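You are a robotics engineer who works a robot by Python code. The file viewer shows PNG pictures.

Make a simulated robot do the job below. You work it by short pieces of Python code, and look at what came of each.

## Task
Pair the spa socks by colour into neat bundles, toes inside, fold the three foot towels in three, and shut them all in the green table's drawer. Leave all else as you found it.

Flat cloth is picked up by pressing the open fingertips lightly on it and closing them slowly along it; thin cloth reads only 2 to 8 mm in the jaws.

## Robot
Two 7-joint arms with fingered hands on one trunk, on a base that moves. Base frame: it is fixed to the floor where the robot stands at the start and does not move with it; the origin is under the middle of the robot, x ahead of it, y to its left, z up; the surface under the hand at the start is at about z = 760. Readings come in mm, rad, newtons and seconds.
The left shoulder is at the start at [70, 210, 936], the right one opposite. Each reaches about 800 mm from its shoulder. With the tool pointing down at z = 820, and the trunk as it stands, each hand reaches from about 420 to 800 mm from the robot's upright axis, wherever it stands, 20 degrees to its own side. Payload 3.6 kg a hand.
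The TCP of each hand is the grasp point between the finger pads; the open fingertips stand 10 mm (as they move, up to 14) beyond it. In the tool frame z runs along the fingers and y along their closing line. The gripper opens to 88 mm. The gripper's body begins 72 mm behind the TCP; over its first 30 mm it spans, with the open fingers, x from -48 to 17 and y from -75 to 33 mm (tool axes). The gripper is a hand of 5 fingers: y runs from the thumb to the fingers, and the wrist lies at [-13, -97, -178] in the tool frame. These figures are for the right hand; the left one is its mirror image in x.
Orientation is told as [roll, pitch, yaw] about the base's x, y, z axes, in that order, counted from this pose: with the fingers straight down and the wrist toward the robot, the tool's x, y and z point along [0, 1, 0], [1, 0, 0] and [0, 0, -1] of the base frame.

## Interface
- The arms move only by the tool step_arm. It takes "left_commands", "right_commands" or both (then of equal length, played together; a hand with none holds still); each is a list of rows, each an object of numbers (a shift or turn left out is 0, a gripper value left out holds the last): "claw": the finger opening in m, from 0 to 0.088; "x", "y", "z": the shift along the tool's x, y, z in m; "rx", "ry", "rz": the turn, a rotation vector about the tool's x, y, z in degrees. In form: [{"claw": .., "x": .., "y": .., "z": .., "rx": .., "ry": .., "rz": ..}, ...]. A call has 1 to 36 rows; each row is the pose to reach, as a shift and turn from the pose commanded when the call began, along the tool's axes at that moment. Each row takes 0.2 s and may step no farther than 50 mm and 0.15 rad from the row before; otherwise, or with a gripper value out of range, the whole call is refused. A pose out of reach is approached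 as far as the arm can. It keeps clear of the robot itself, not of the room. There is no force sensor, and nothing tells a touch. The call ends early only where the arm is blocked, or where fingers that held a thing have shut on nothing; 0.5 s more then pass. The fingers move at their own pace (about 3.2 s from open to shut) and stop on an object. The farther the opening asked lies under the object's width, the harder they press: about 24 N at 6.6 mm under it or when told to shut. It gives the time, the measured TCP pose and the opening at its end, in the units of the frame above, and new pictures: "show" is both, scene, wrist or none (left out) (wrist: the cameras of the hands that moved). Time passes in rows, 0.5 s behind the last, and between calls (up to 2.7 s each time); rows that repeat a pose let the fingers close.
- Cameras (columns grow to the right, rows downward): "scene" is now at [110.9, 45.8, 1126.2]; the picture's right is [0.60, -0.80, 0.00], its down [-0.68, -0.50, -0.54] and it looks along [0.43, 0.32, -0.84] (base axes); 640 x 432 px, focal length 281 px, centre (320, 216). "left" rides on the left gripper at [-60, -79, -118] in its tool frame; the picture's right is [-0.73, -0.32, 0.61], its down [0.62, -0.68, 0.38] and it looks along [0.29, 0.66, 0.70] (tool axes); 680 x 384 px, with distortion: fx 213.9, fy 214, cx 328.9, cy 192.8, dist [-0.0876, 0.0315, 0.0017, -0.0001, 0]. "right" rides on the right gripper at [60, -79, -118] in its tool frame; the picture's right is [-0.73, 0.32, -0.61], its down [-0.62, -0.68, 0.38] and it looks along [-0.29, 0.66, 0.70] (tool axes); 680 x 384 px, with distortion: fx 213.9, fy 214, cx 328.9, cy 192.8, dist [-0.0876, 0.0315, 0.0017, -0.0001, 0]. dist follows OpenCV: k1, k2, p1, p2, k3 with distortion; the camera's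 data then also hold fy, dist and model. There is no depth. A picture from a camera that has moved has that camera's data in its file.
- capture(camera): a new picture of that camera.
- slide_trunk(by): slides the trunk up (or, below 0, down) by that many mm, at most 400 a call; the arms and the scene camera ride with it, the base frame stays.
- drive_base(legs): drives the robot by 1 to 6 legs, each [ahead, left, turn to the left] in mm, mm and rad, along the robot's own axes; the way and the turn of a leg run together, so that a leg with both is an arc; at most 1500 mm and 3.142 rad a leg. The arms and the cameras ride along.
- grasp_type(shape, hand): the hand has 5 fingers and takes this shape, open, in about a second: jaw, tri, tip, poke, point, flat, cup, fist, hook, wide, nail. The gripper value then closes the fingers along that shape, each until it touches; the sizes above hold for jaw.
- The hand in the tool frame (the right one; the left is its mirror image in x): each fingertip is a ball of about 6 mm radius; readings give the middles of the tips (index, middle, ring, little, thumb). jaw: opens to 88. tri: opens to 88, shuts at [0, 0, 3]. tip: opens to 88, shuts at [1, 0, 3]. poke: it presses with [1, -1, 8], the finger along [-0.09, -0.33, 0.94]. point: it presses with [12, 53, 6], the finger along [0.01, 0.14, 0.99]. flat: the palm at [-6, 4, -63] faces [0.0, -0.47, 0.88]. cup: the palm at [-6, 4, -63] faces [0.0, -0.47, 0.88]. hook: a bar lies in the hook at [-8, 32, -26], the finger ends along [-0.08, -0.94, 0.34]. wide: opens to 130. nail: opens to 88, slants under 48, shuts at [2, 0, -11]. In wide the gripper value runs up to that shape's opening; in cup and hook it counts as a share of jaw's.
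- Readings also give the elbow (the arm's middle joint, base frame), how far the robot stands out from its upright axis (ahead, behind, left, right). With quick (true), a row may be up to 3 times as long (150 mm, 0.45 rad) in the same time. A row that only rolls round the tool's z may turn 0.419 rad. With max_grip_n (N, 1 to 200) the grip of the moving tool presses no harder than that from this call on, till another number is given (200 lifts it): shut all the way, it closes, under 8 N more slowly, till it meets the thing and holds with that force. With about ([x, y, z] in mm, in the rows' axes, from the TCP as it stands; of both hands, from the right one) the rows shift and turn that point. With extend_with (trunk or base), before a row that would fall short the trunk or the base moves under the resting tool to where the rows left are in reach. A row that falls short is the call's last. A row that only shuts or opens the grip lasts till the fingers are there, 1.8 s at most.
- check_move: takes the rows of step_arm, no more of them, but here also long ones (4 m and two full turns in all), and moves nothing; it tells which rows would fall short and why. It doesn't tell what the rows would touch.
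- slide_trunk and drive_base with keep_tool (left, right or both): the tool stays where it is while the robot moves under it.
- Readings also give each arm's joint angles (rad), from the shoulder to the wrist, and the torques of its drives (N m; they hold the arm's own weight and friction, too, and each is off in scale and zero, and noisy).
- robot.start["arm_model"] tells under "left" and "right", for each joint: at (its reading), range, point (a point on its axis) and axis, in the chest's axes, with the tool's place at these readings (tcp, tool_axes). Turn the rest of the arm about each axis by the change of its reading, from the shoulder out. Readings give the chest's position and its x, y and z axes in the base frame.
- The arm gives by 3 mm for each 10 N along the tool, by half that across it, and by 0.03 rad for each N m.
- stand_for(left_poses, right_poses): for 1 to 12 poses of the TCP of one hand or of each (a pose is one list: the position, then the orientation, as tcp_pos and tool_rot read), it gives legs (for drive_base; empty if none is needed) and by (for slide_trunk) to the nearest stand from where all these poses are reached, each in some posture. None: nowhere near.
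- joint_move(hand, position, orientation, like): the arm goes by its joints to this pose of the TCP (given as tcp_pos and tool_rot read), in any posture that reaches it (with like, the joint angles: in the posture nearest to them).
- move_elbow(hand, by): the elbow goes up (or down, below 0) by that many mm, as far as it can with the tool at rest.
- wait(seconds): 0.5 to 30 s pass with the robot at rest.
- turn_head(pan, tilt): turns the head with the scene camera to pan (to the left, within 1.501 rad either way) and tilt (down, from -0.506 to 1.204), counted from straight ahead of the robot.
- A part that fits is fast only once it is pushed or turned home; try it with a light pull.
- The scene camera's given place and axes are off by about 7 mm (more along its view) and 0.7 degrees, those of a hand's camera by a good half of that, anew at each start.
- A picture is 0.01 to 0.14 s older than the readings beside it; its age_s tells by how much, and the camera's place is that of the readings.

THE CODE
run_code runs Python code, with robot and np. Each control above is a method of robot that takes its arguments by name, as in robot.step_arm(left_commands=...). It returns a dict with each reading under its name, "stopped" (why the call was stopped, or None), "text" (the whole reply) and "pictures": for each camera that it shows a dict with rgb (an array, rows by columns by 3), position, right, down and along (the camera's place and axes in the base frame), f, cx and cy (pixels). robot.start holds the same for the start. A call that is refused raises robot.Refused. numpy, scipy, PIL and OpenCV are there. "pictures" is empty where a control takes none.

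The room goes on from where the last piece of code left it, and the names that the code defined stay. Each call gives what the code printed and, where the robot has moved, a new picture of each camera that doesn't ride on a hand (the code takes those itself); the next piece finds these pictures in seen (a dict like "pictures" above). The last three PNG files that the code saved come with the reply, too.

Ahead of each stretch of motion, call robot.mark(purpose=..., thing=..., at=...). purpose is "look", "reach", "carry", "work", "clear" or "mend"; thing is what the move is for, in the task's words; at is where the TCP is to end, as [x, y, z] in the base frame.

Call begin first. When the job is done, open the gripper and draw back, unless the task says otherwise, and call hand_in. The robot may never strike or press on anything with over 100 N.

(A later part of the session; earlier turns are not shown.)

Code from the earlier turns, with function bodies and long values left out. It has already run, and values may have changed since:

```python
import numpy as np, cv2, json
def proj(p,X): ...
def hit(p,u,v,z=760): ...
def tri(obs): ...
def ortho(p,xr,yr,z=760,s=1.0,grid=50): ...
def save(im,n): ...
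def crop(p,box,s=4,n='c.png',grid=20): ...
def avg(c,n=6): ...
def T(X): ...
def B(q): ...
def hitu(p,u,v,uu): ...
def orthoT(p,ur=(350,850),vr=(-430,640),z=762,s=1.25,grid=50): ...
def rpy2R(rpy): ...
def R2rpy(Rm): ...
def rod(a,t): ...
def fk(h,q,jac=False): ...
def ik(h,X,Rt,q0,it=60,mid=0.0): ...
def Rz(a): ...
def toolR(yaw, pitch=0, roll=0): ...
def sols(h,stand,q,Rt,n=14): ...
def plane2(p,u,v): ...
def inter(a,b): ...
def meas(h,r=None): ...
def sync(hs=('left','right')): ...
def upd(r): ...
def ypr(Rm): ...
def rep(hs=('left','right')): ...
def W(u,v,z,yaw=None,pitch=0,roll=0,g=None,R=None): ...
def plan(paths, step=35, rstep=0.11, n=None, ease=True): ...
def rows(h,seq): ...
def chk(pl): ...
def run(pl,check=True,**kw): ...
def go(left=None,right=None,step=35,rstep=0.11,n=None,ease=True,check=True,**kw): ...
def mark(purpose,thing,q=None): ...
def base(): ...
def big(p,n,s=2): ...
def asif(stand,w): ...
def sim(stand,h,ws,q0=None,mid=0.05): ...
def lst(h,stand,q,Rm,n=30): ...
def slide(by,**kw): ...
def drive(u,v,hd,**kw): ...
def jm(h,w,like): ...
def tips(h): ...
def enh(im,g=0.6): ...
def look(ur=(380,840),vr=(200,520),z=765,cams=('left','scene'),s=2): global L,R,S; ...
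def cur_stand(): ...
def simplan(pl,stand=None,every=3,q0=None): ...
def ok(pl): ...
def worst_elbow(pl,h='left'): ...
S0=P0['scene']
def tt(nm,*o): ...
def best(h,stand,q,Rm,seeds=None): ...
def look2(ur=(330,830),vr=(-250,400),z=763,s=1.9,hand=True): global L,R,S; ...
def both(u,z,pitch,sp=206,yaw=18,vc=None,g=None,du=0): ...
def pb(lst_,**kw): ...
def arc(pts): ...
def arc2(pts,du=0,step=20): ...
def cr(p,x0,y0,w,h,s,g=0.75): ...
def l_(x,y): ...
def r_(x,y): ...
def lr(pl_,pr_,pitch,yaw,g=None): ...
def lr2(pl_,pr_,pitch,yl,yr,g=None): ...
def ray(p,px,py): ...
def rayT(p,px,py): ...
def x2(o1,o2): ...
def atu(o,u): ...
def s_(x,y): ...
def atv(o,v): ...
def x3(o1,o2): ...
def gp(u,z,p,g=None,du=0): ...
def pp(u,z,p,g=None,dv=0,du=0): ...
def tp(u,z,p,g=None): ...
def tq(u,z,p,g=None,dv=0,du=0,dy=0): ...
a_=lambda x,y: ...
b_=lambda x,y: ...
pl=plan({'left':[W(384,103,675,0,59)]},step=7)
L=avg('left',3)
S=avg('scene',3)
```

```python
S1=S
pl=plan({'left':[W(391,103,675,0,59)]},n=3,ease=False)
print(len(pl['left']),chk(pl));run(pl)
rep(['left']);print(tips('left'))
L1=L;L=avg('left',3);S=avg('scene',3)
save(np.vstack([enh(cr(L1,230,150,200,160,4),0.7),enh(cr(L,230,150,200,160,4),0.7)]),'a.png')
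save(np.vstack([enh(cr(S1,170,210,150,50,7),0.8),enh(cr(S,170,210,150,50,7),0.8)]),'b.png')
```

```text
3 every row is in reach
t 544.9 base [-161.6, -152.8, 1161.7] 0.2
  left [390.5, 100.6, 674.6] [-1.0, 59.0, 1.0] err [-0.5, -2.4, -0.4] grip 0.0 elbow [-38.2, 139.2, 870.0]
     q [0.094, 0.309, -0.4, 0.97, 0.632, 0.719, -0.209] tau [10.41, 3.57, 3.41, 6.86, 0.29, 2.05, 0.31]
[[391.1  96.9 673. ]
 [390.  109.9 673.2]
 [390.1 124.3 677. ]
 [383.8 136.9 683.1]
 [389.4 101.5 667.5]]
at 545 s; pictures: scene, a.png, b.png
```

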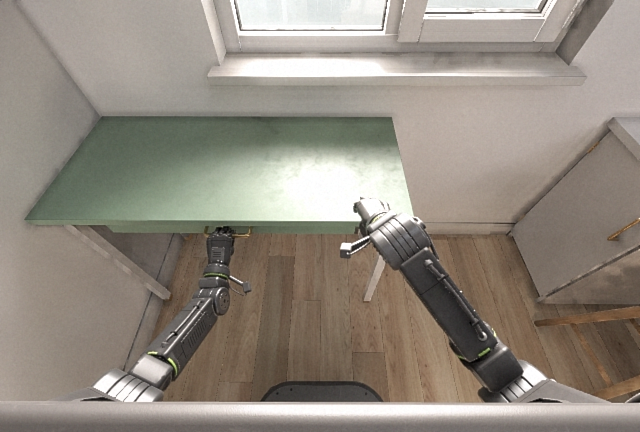

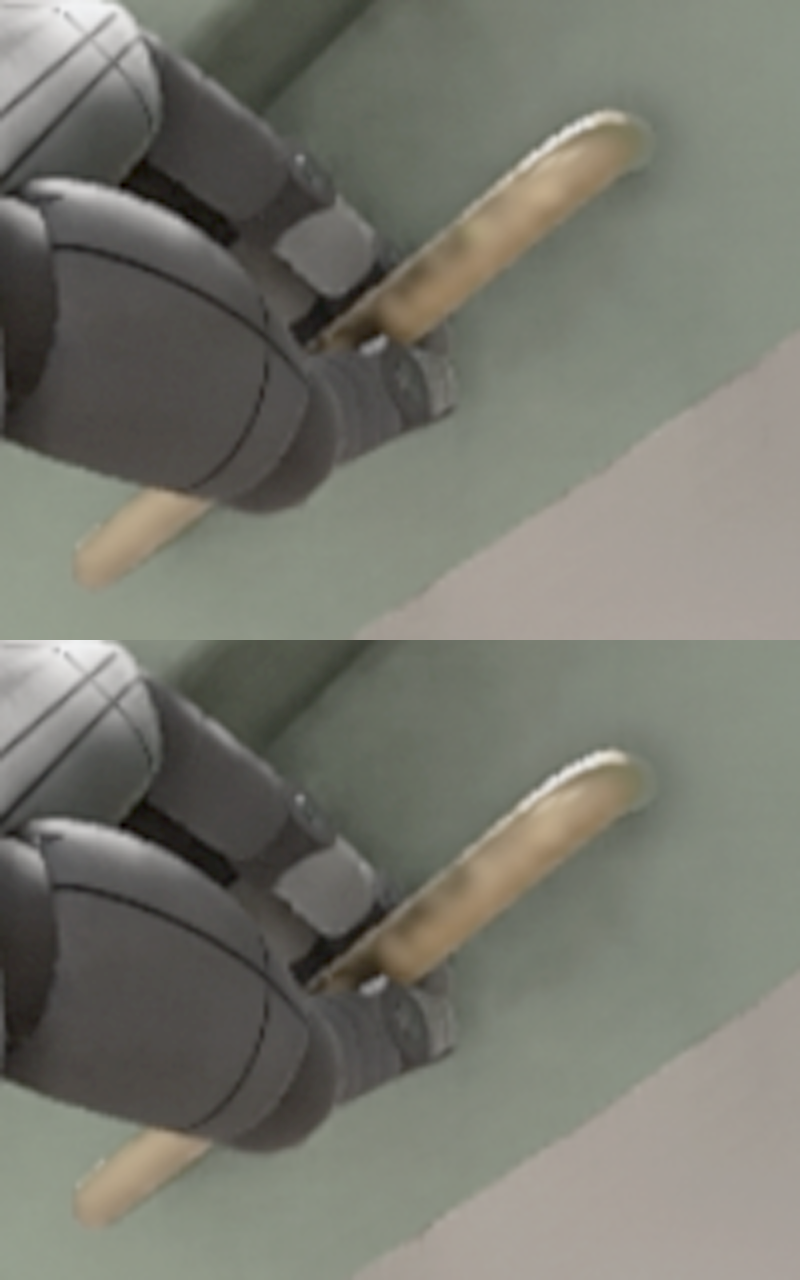

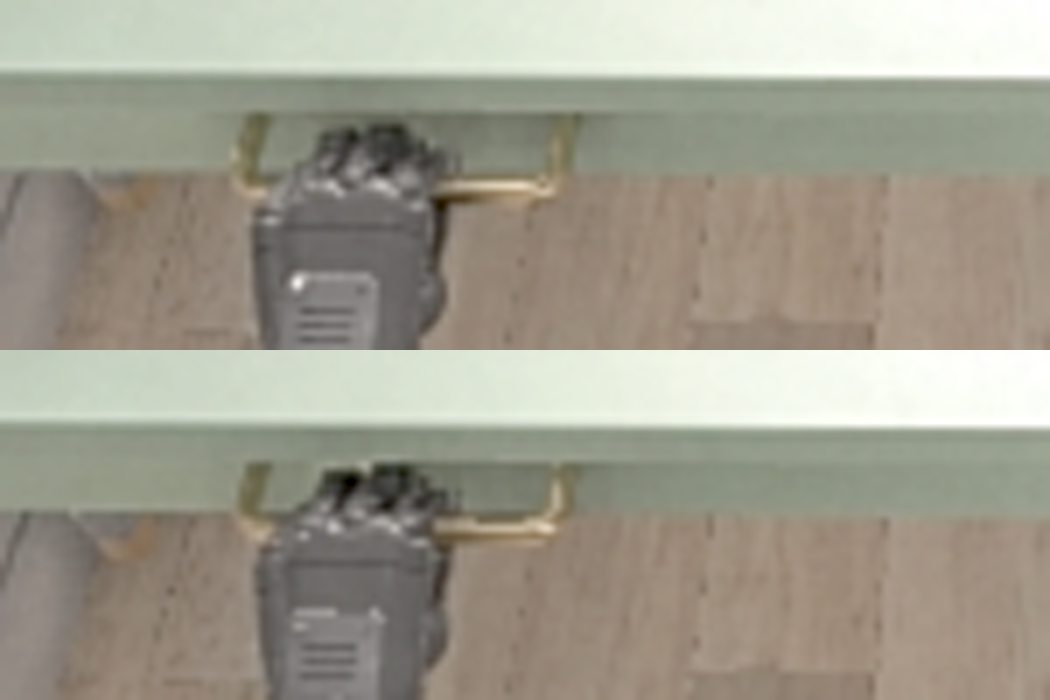

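```python
S1=S
pl=plan({'left':[W(396,103,675,0,59)]},n=3,ease=False)
print(len(pl['left']),chk(pl));run(pl)
rep(['left']);print(tips('left'))
L1=L;L=avg('left',3);S=avg('scene',3)
save(np.vstack([enh(cr(L1,230,150,200,160,4),0.7),enh(cr(L,230,150,200,160,4),0.7)]),'a.png')
save(np.vstack([enh(cr(S1,170,210,150,50,7),0.8),enh(cr(S,170,210,150,50,7),0.8)]),'b.png')
def edge(p,x0,x1,y0,y1):
    g=p['rgb'].astype(float)[y0:y1,x0:x1];d=(g[...,1]-g[...,0]).mean(1);return np.round(d,1)
print(edge(S1,270,330,228,240));print(edge(S,270,330,228,240))
```

```text
3 every row is in reach
t 545.7 base [-161.7, -152.9, 1161.7] 0.2
  left [393.6, 100.9, 673.6] [-0.7, 59.0, 0.8] err [-2.4, -2.1, -1.4] grip 0.4 elbow [-33.6, 137.4, 870.0]
     q [0.11, 0.304, -0.403, 0.946, 0.63, 0.724, -0.201] tau [13.55, 3.88, 3.93, 8.3, 0.24, 2.42, 0.24]
[[394.2  97.2 672. ]
 [393.1 110.2 672.1]
 [393.2 124.6 675.9]
 [386.7 137.6 679.6]
 [391.3 101.8 667.9]]
[  9.1   9.2   9.2   8.6   5.2  -2.8 -12.4 -18.3 -20.2 -20.1 -20.1 -20.1]
[  8.8   8.6   8.6   7.1   1.2  -8.5 -16.  -19.2 -20.  -20.  -19.9 -19.9]
at 546 s; pictures: scene, a.png, b.png
```

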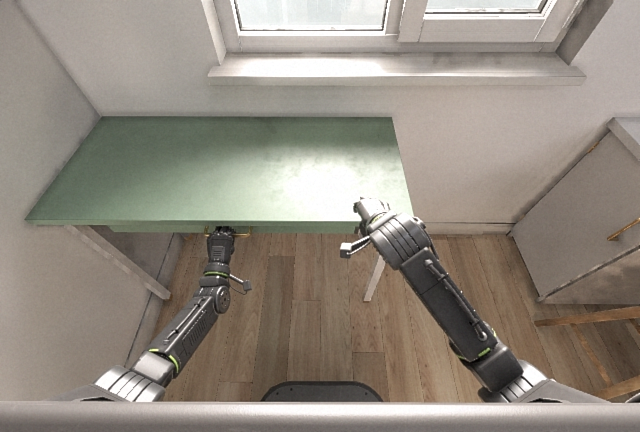

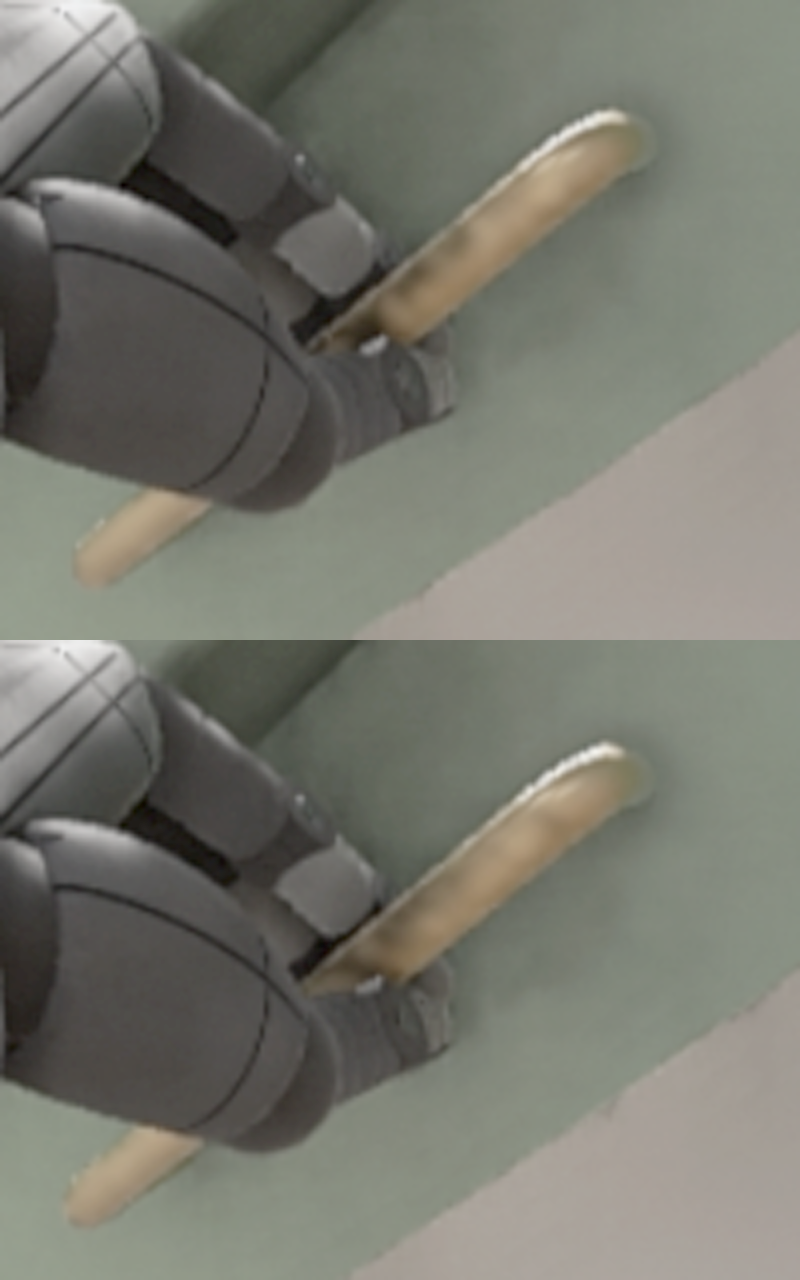

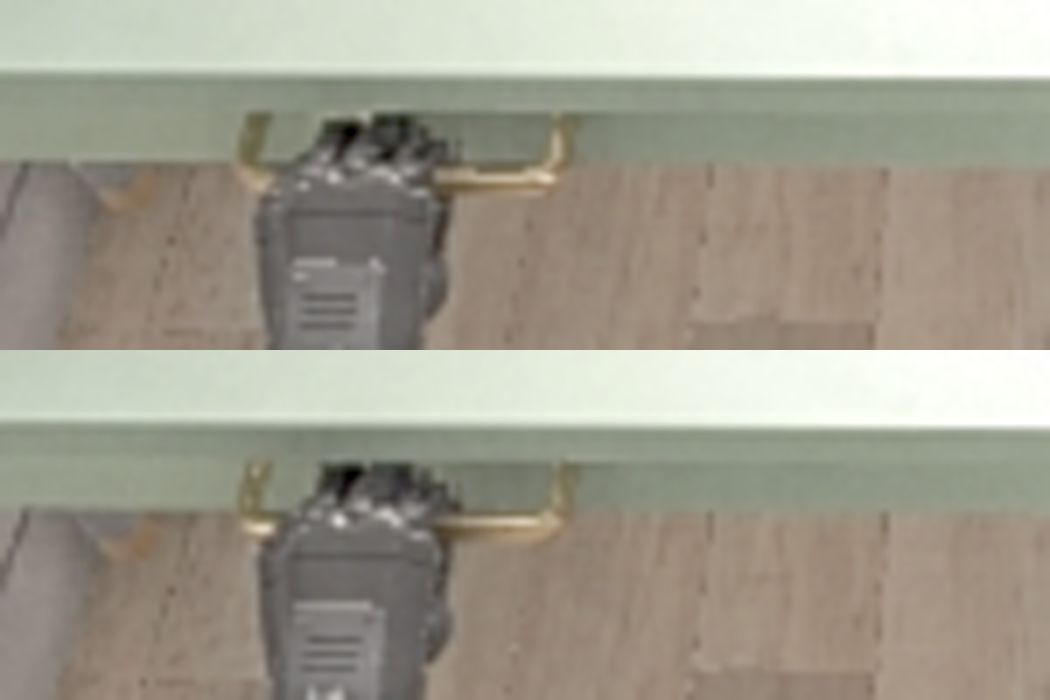

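```python
mark('clear',"the green table's drawer",(270,110,715))
pl=plan({'left':[W(393,103,672,0,60,g=0.008),W(391,103,671,0,62,g=0.022)]},n=6,ease=False)
print(chk(pl));run(pl)
print(tips('left'));rep(['left'])
L=avg('left',2);save(enh(cr(L,230,150,200,160,4),0.7),'a.png')
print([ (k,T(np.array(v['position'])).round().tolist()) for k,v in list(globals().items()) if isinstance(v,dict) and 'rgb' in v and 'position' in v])
```

```text
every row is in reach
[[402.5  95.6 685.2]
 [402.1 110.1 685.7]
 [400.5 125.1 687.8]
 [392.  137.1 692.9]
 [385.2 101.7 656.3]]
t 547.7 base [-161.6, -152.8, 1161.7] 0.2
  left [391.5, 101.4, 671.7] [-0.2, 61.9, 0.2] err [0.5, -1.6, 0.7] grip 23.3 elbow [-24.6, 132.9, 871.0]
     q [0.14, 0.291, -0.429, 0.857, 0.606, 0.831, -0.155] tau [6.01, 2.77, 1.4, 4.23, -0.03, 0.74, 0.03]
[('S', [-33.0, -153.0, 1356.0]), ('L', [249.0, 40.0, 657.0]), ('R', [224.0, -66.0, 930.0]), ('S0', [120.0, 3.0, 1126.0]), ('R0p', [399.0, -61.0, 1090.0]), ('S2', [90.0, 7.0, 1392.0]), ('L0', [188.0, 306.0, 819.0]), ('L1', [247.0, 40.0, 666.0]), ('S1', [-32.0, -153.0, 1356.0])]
at 548 s; pictures: scene, a.png
```

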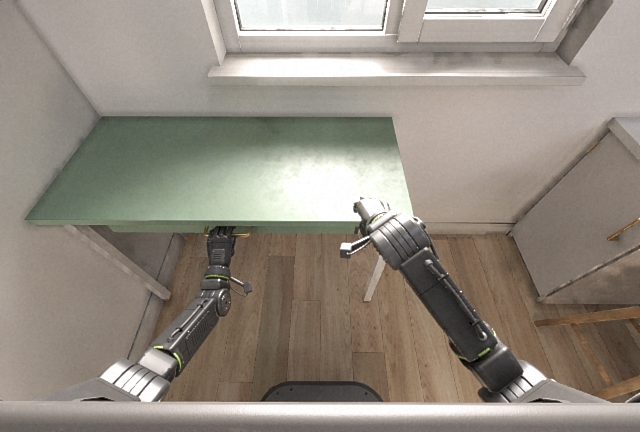

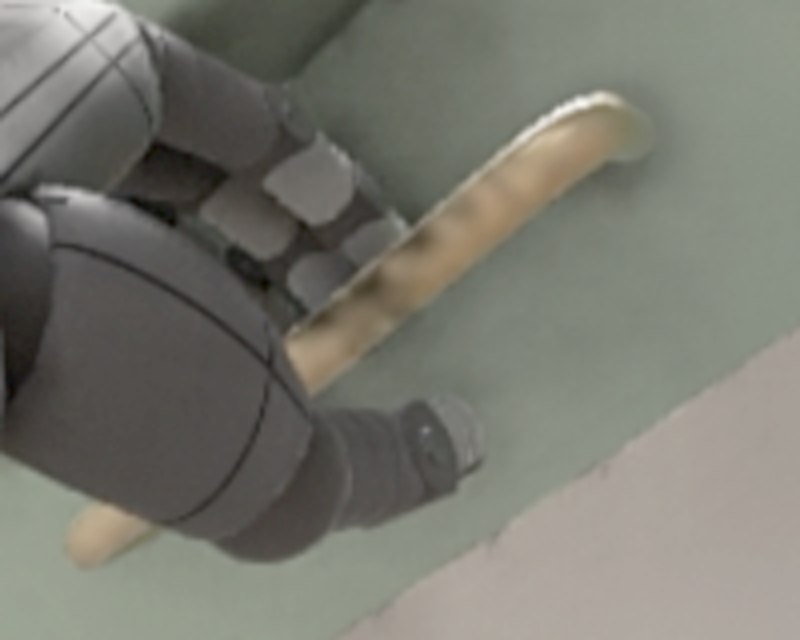

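```python
S1=avg('scene',3)
pl=plan({'left':[W(364,103,681,0,62,g=0.022),W(325,105,696,0,58,g=0.034),W(262,112,728,0,48,g=0.07)]},step=16)
print(len(pl['left']),chk(pl));run(pl)
rep()
L=avg('left',3);S=avg('scene',3);big(L,'a.png')
print(edge(S1,270,330,228,240));print(edge(S,270,330,228,240))
save(np.vstack([enh(cr(S1,60,205,340,60,3.4),0.8),enh(cr(S,60,205,340,60,3.4),0.8)]),'b.png')
big(S0,'c.png')
```

```text
12 every row is in reach
t 550.5 base [-161.6, -152.8, 1162.3] 0.2
  left [262.1, 110.7, 729.3] [-0.2, 48.1, 0.2] err [0.1, -1.3, 1.3] grip 67.7 elbow [-203.5, 152.9, 891.0]
     q [-0.487, 0.325, -0.07, 1.78, 0.826, 0.26, -0.539] tau [0.37, 2.68, 1.73, 5.53, -0.04, 0.68, 0.04]
  right [309.3, -243.8, 830.6] [7.2, 11.8, -0.0] err [-0.5, -2.7, 0.0] grip 70.7 elbow [-27.3, -446.4, 873.0]
     q [0.138, 0.321, -0.56, 2.145, -0.07, -1.332, 0.55] tau [6.0, 0.94, 1.43, 4.56, -0.53, 0.5, 0.03]
[  8.9   9.    8.9   7.4   1.5  -8.3 -16.2 -19.4 -20.  -19.9 -19.9 -20.1]
[  9.3   9.4   9.2   8.    2.6  -7.2 -15.5 -19.2 -19.9 -19.8 -20.2 -20.4]
at 550 s; pictures: scene, a.png, b.png, c.png
```

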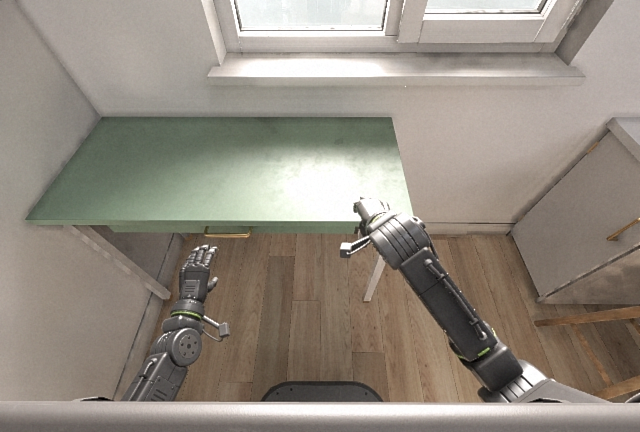

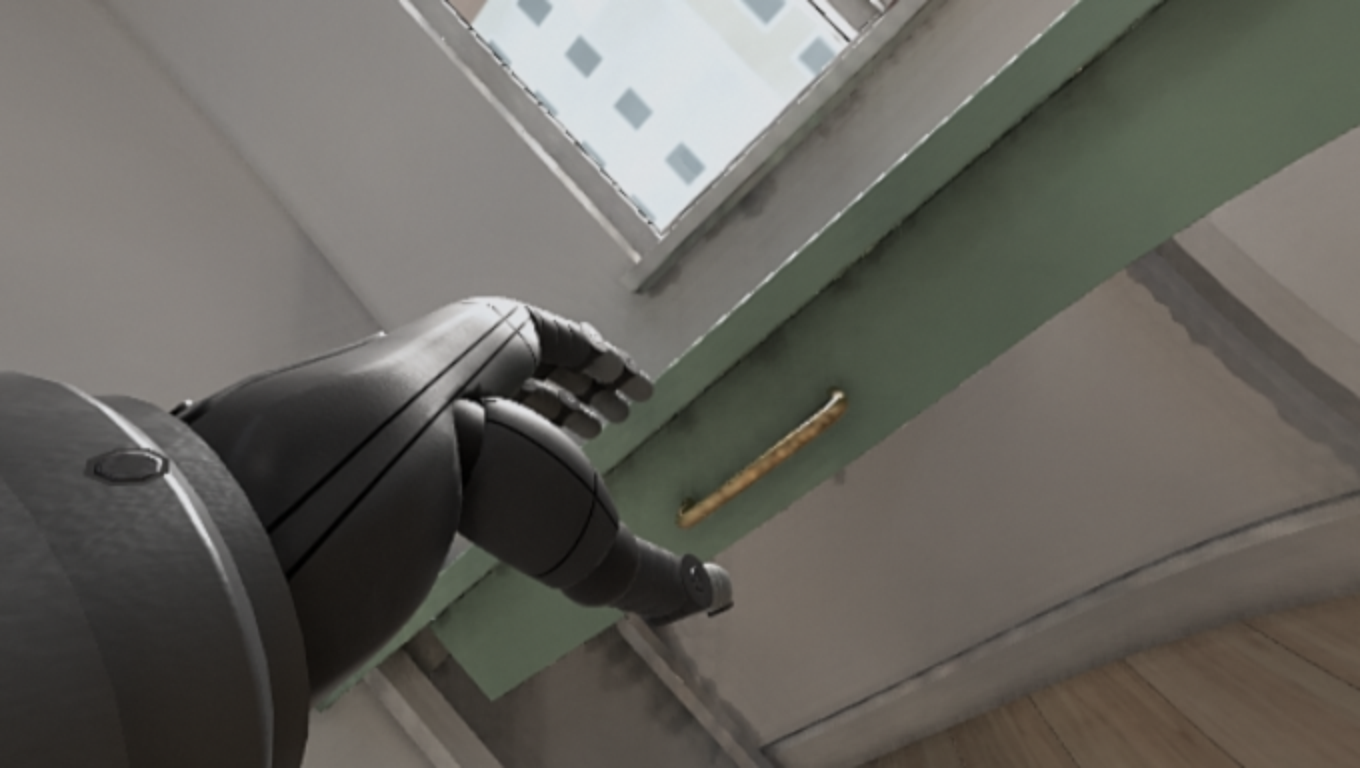

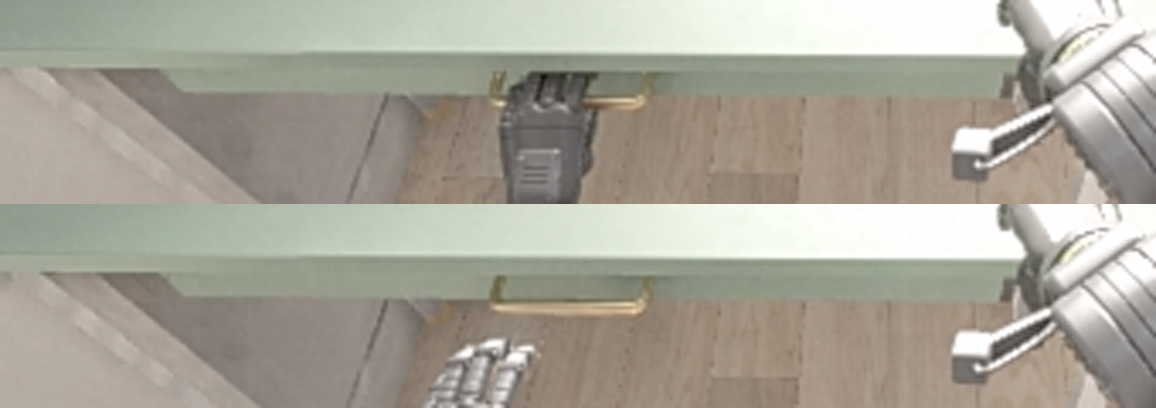

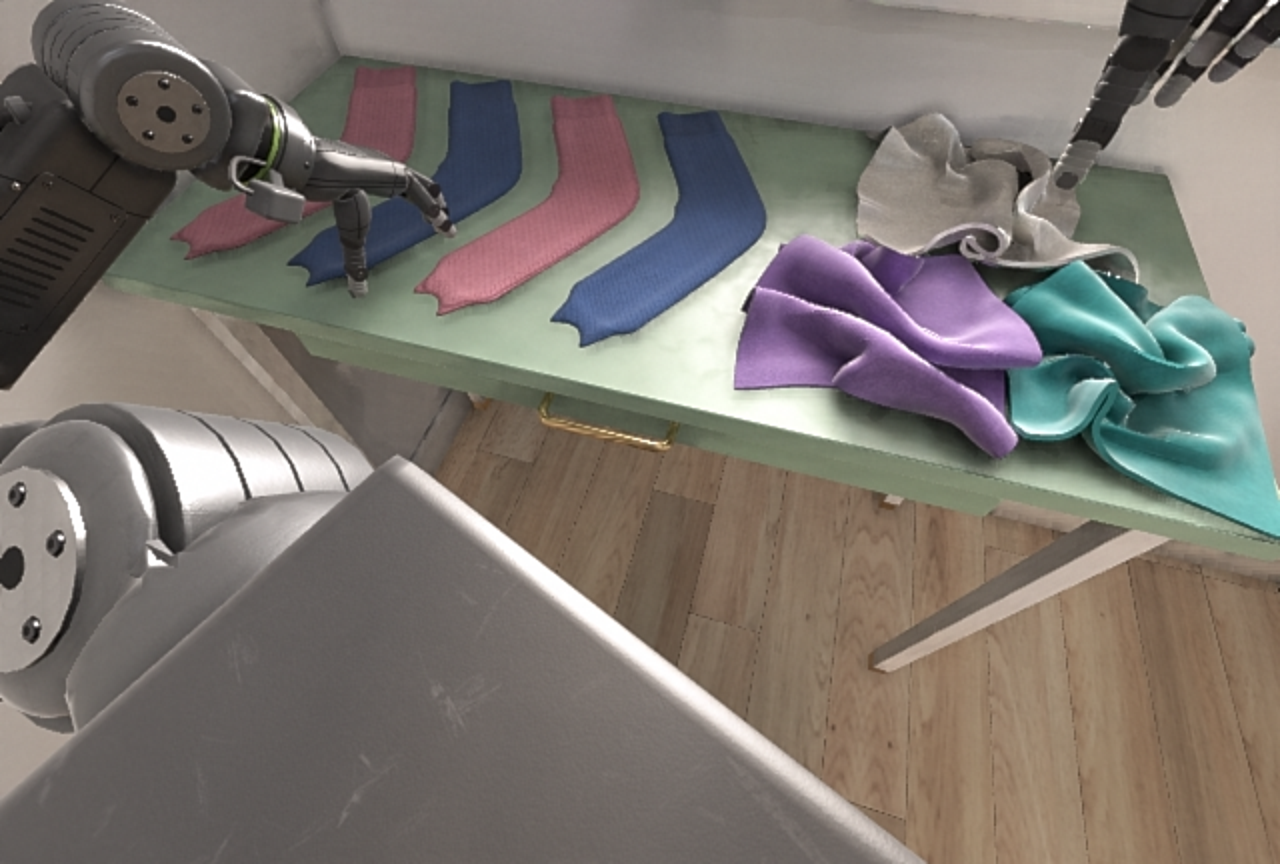

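```python
a=orthoT(S0,(330,480),(-20,230),s=4,z=676,grid=20);b=orthoT(S,(330,480),(-20,230),s=4,z=676,grid=20);save(enh(np.vstack([a,b]),0.8),'a.png')
a=orthoT(S0,(320,420),(-20,230),s=4,z=759.5,grid=20);b=orthoT(S,(320,420),(-20,230),s=4,z=759.5,grid=20);save(enh(np.vstack([a,b]),0.8),'b.png')
```

```text
at 550 s; pictures: a.png, b.png
```

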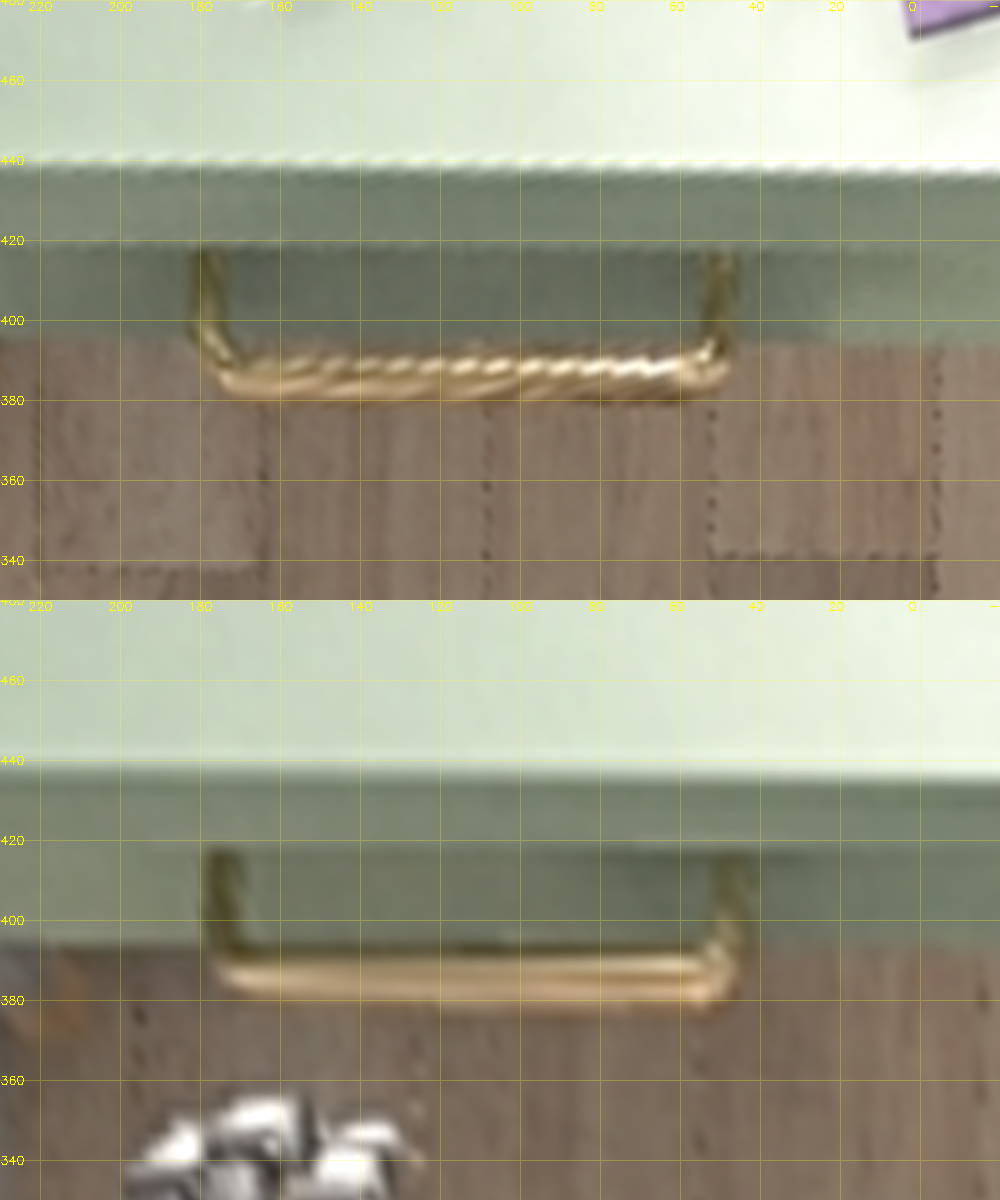

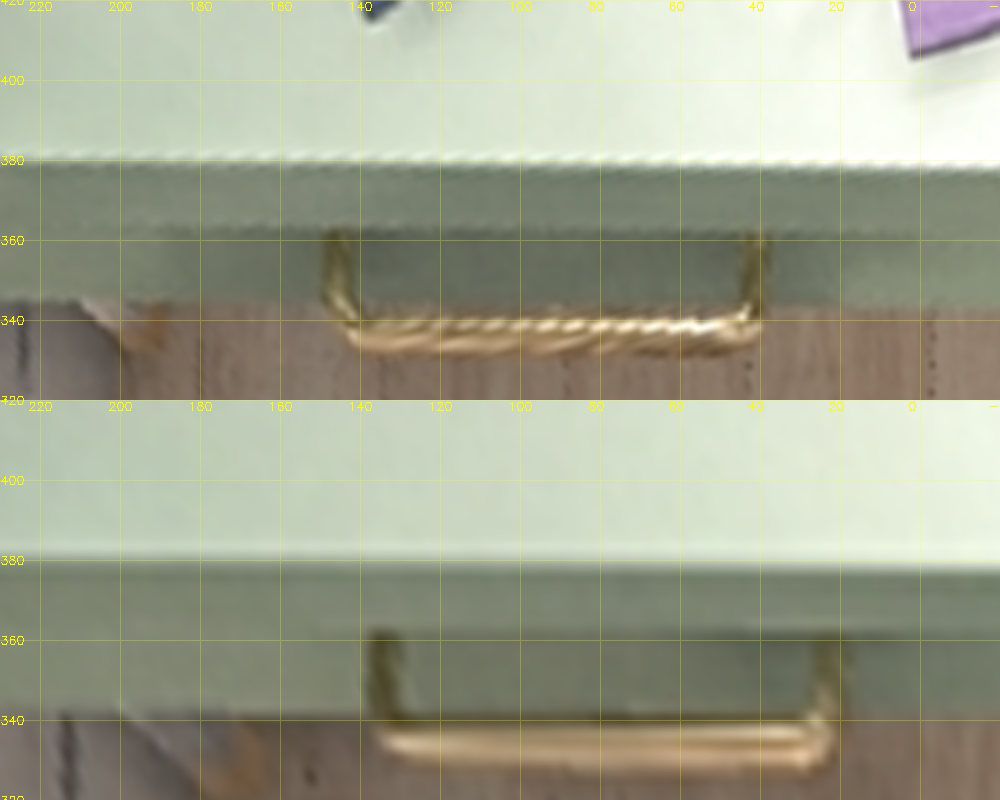

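Request:
hand_in()

```text
Handed in.
```

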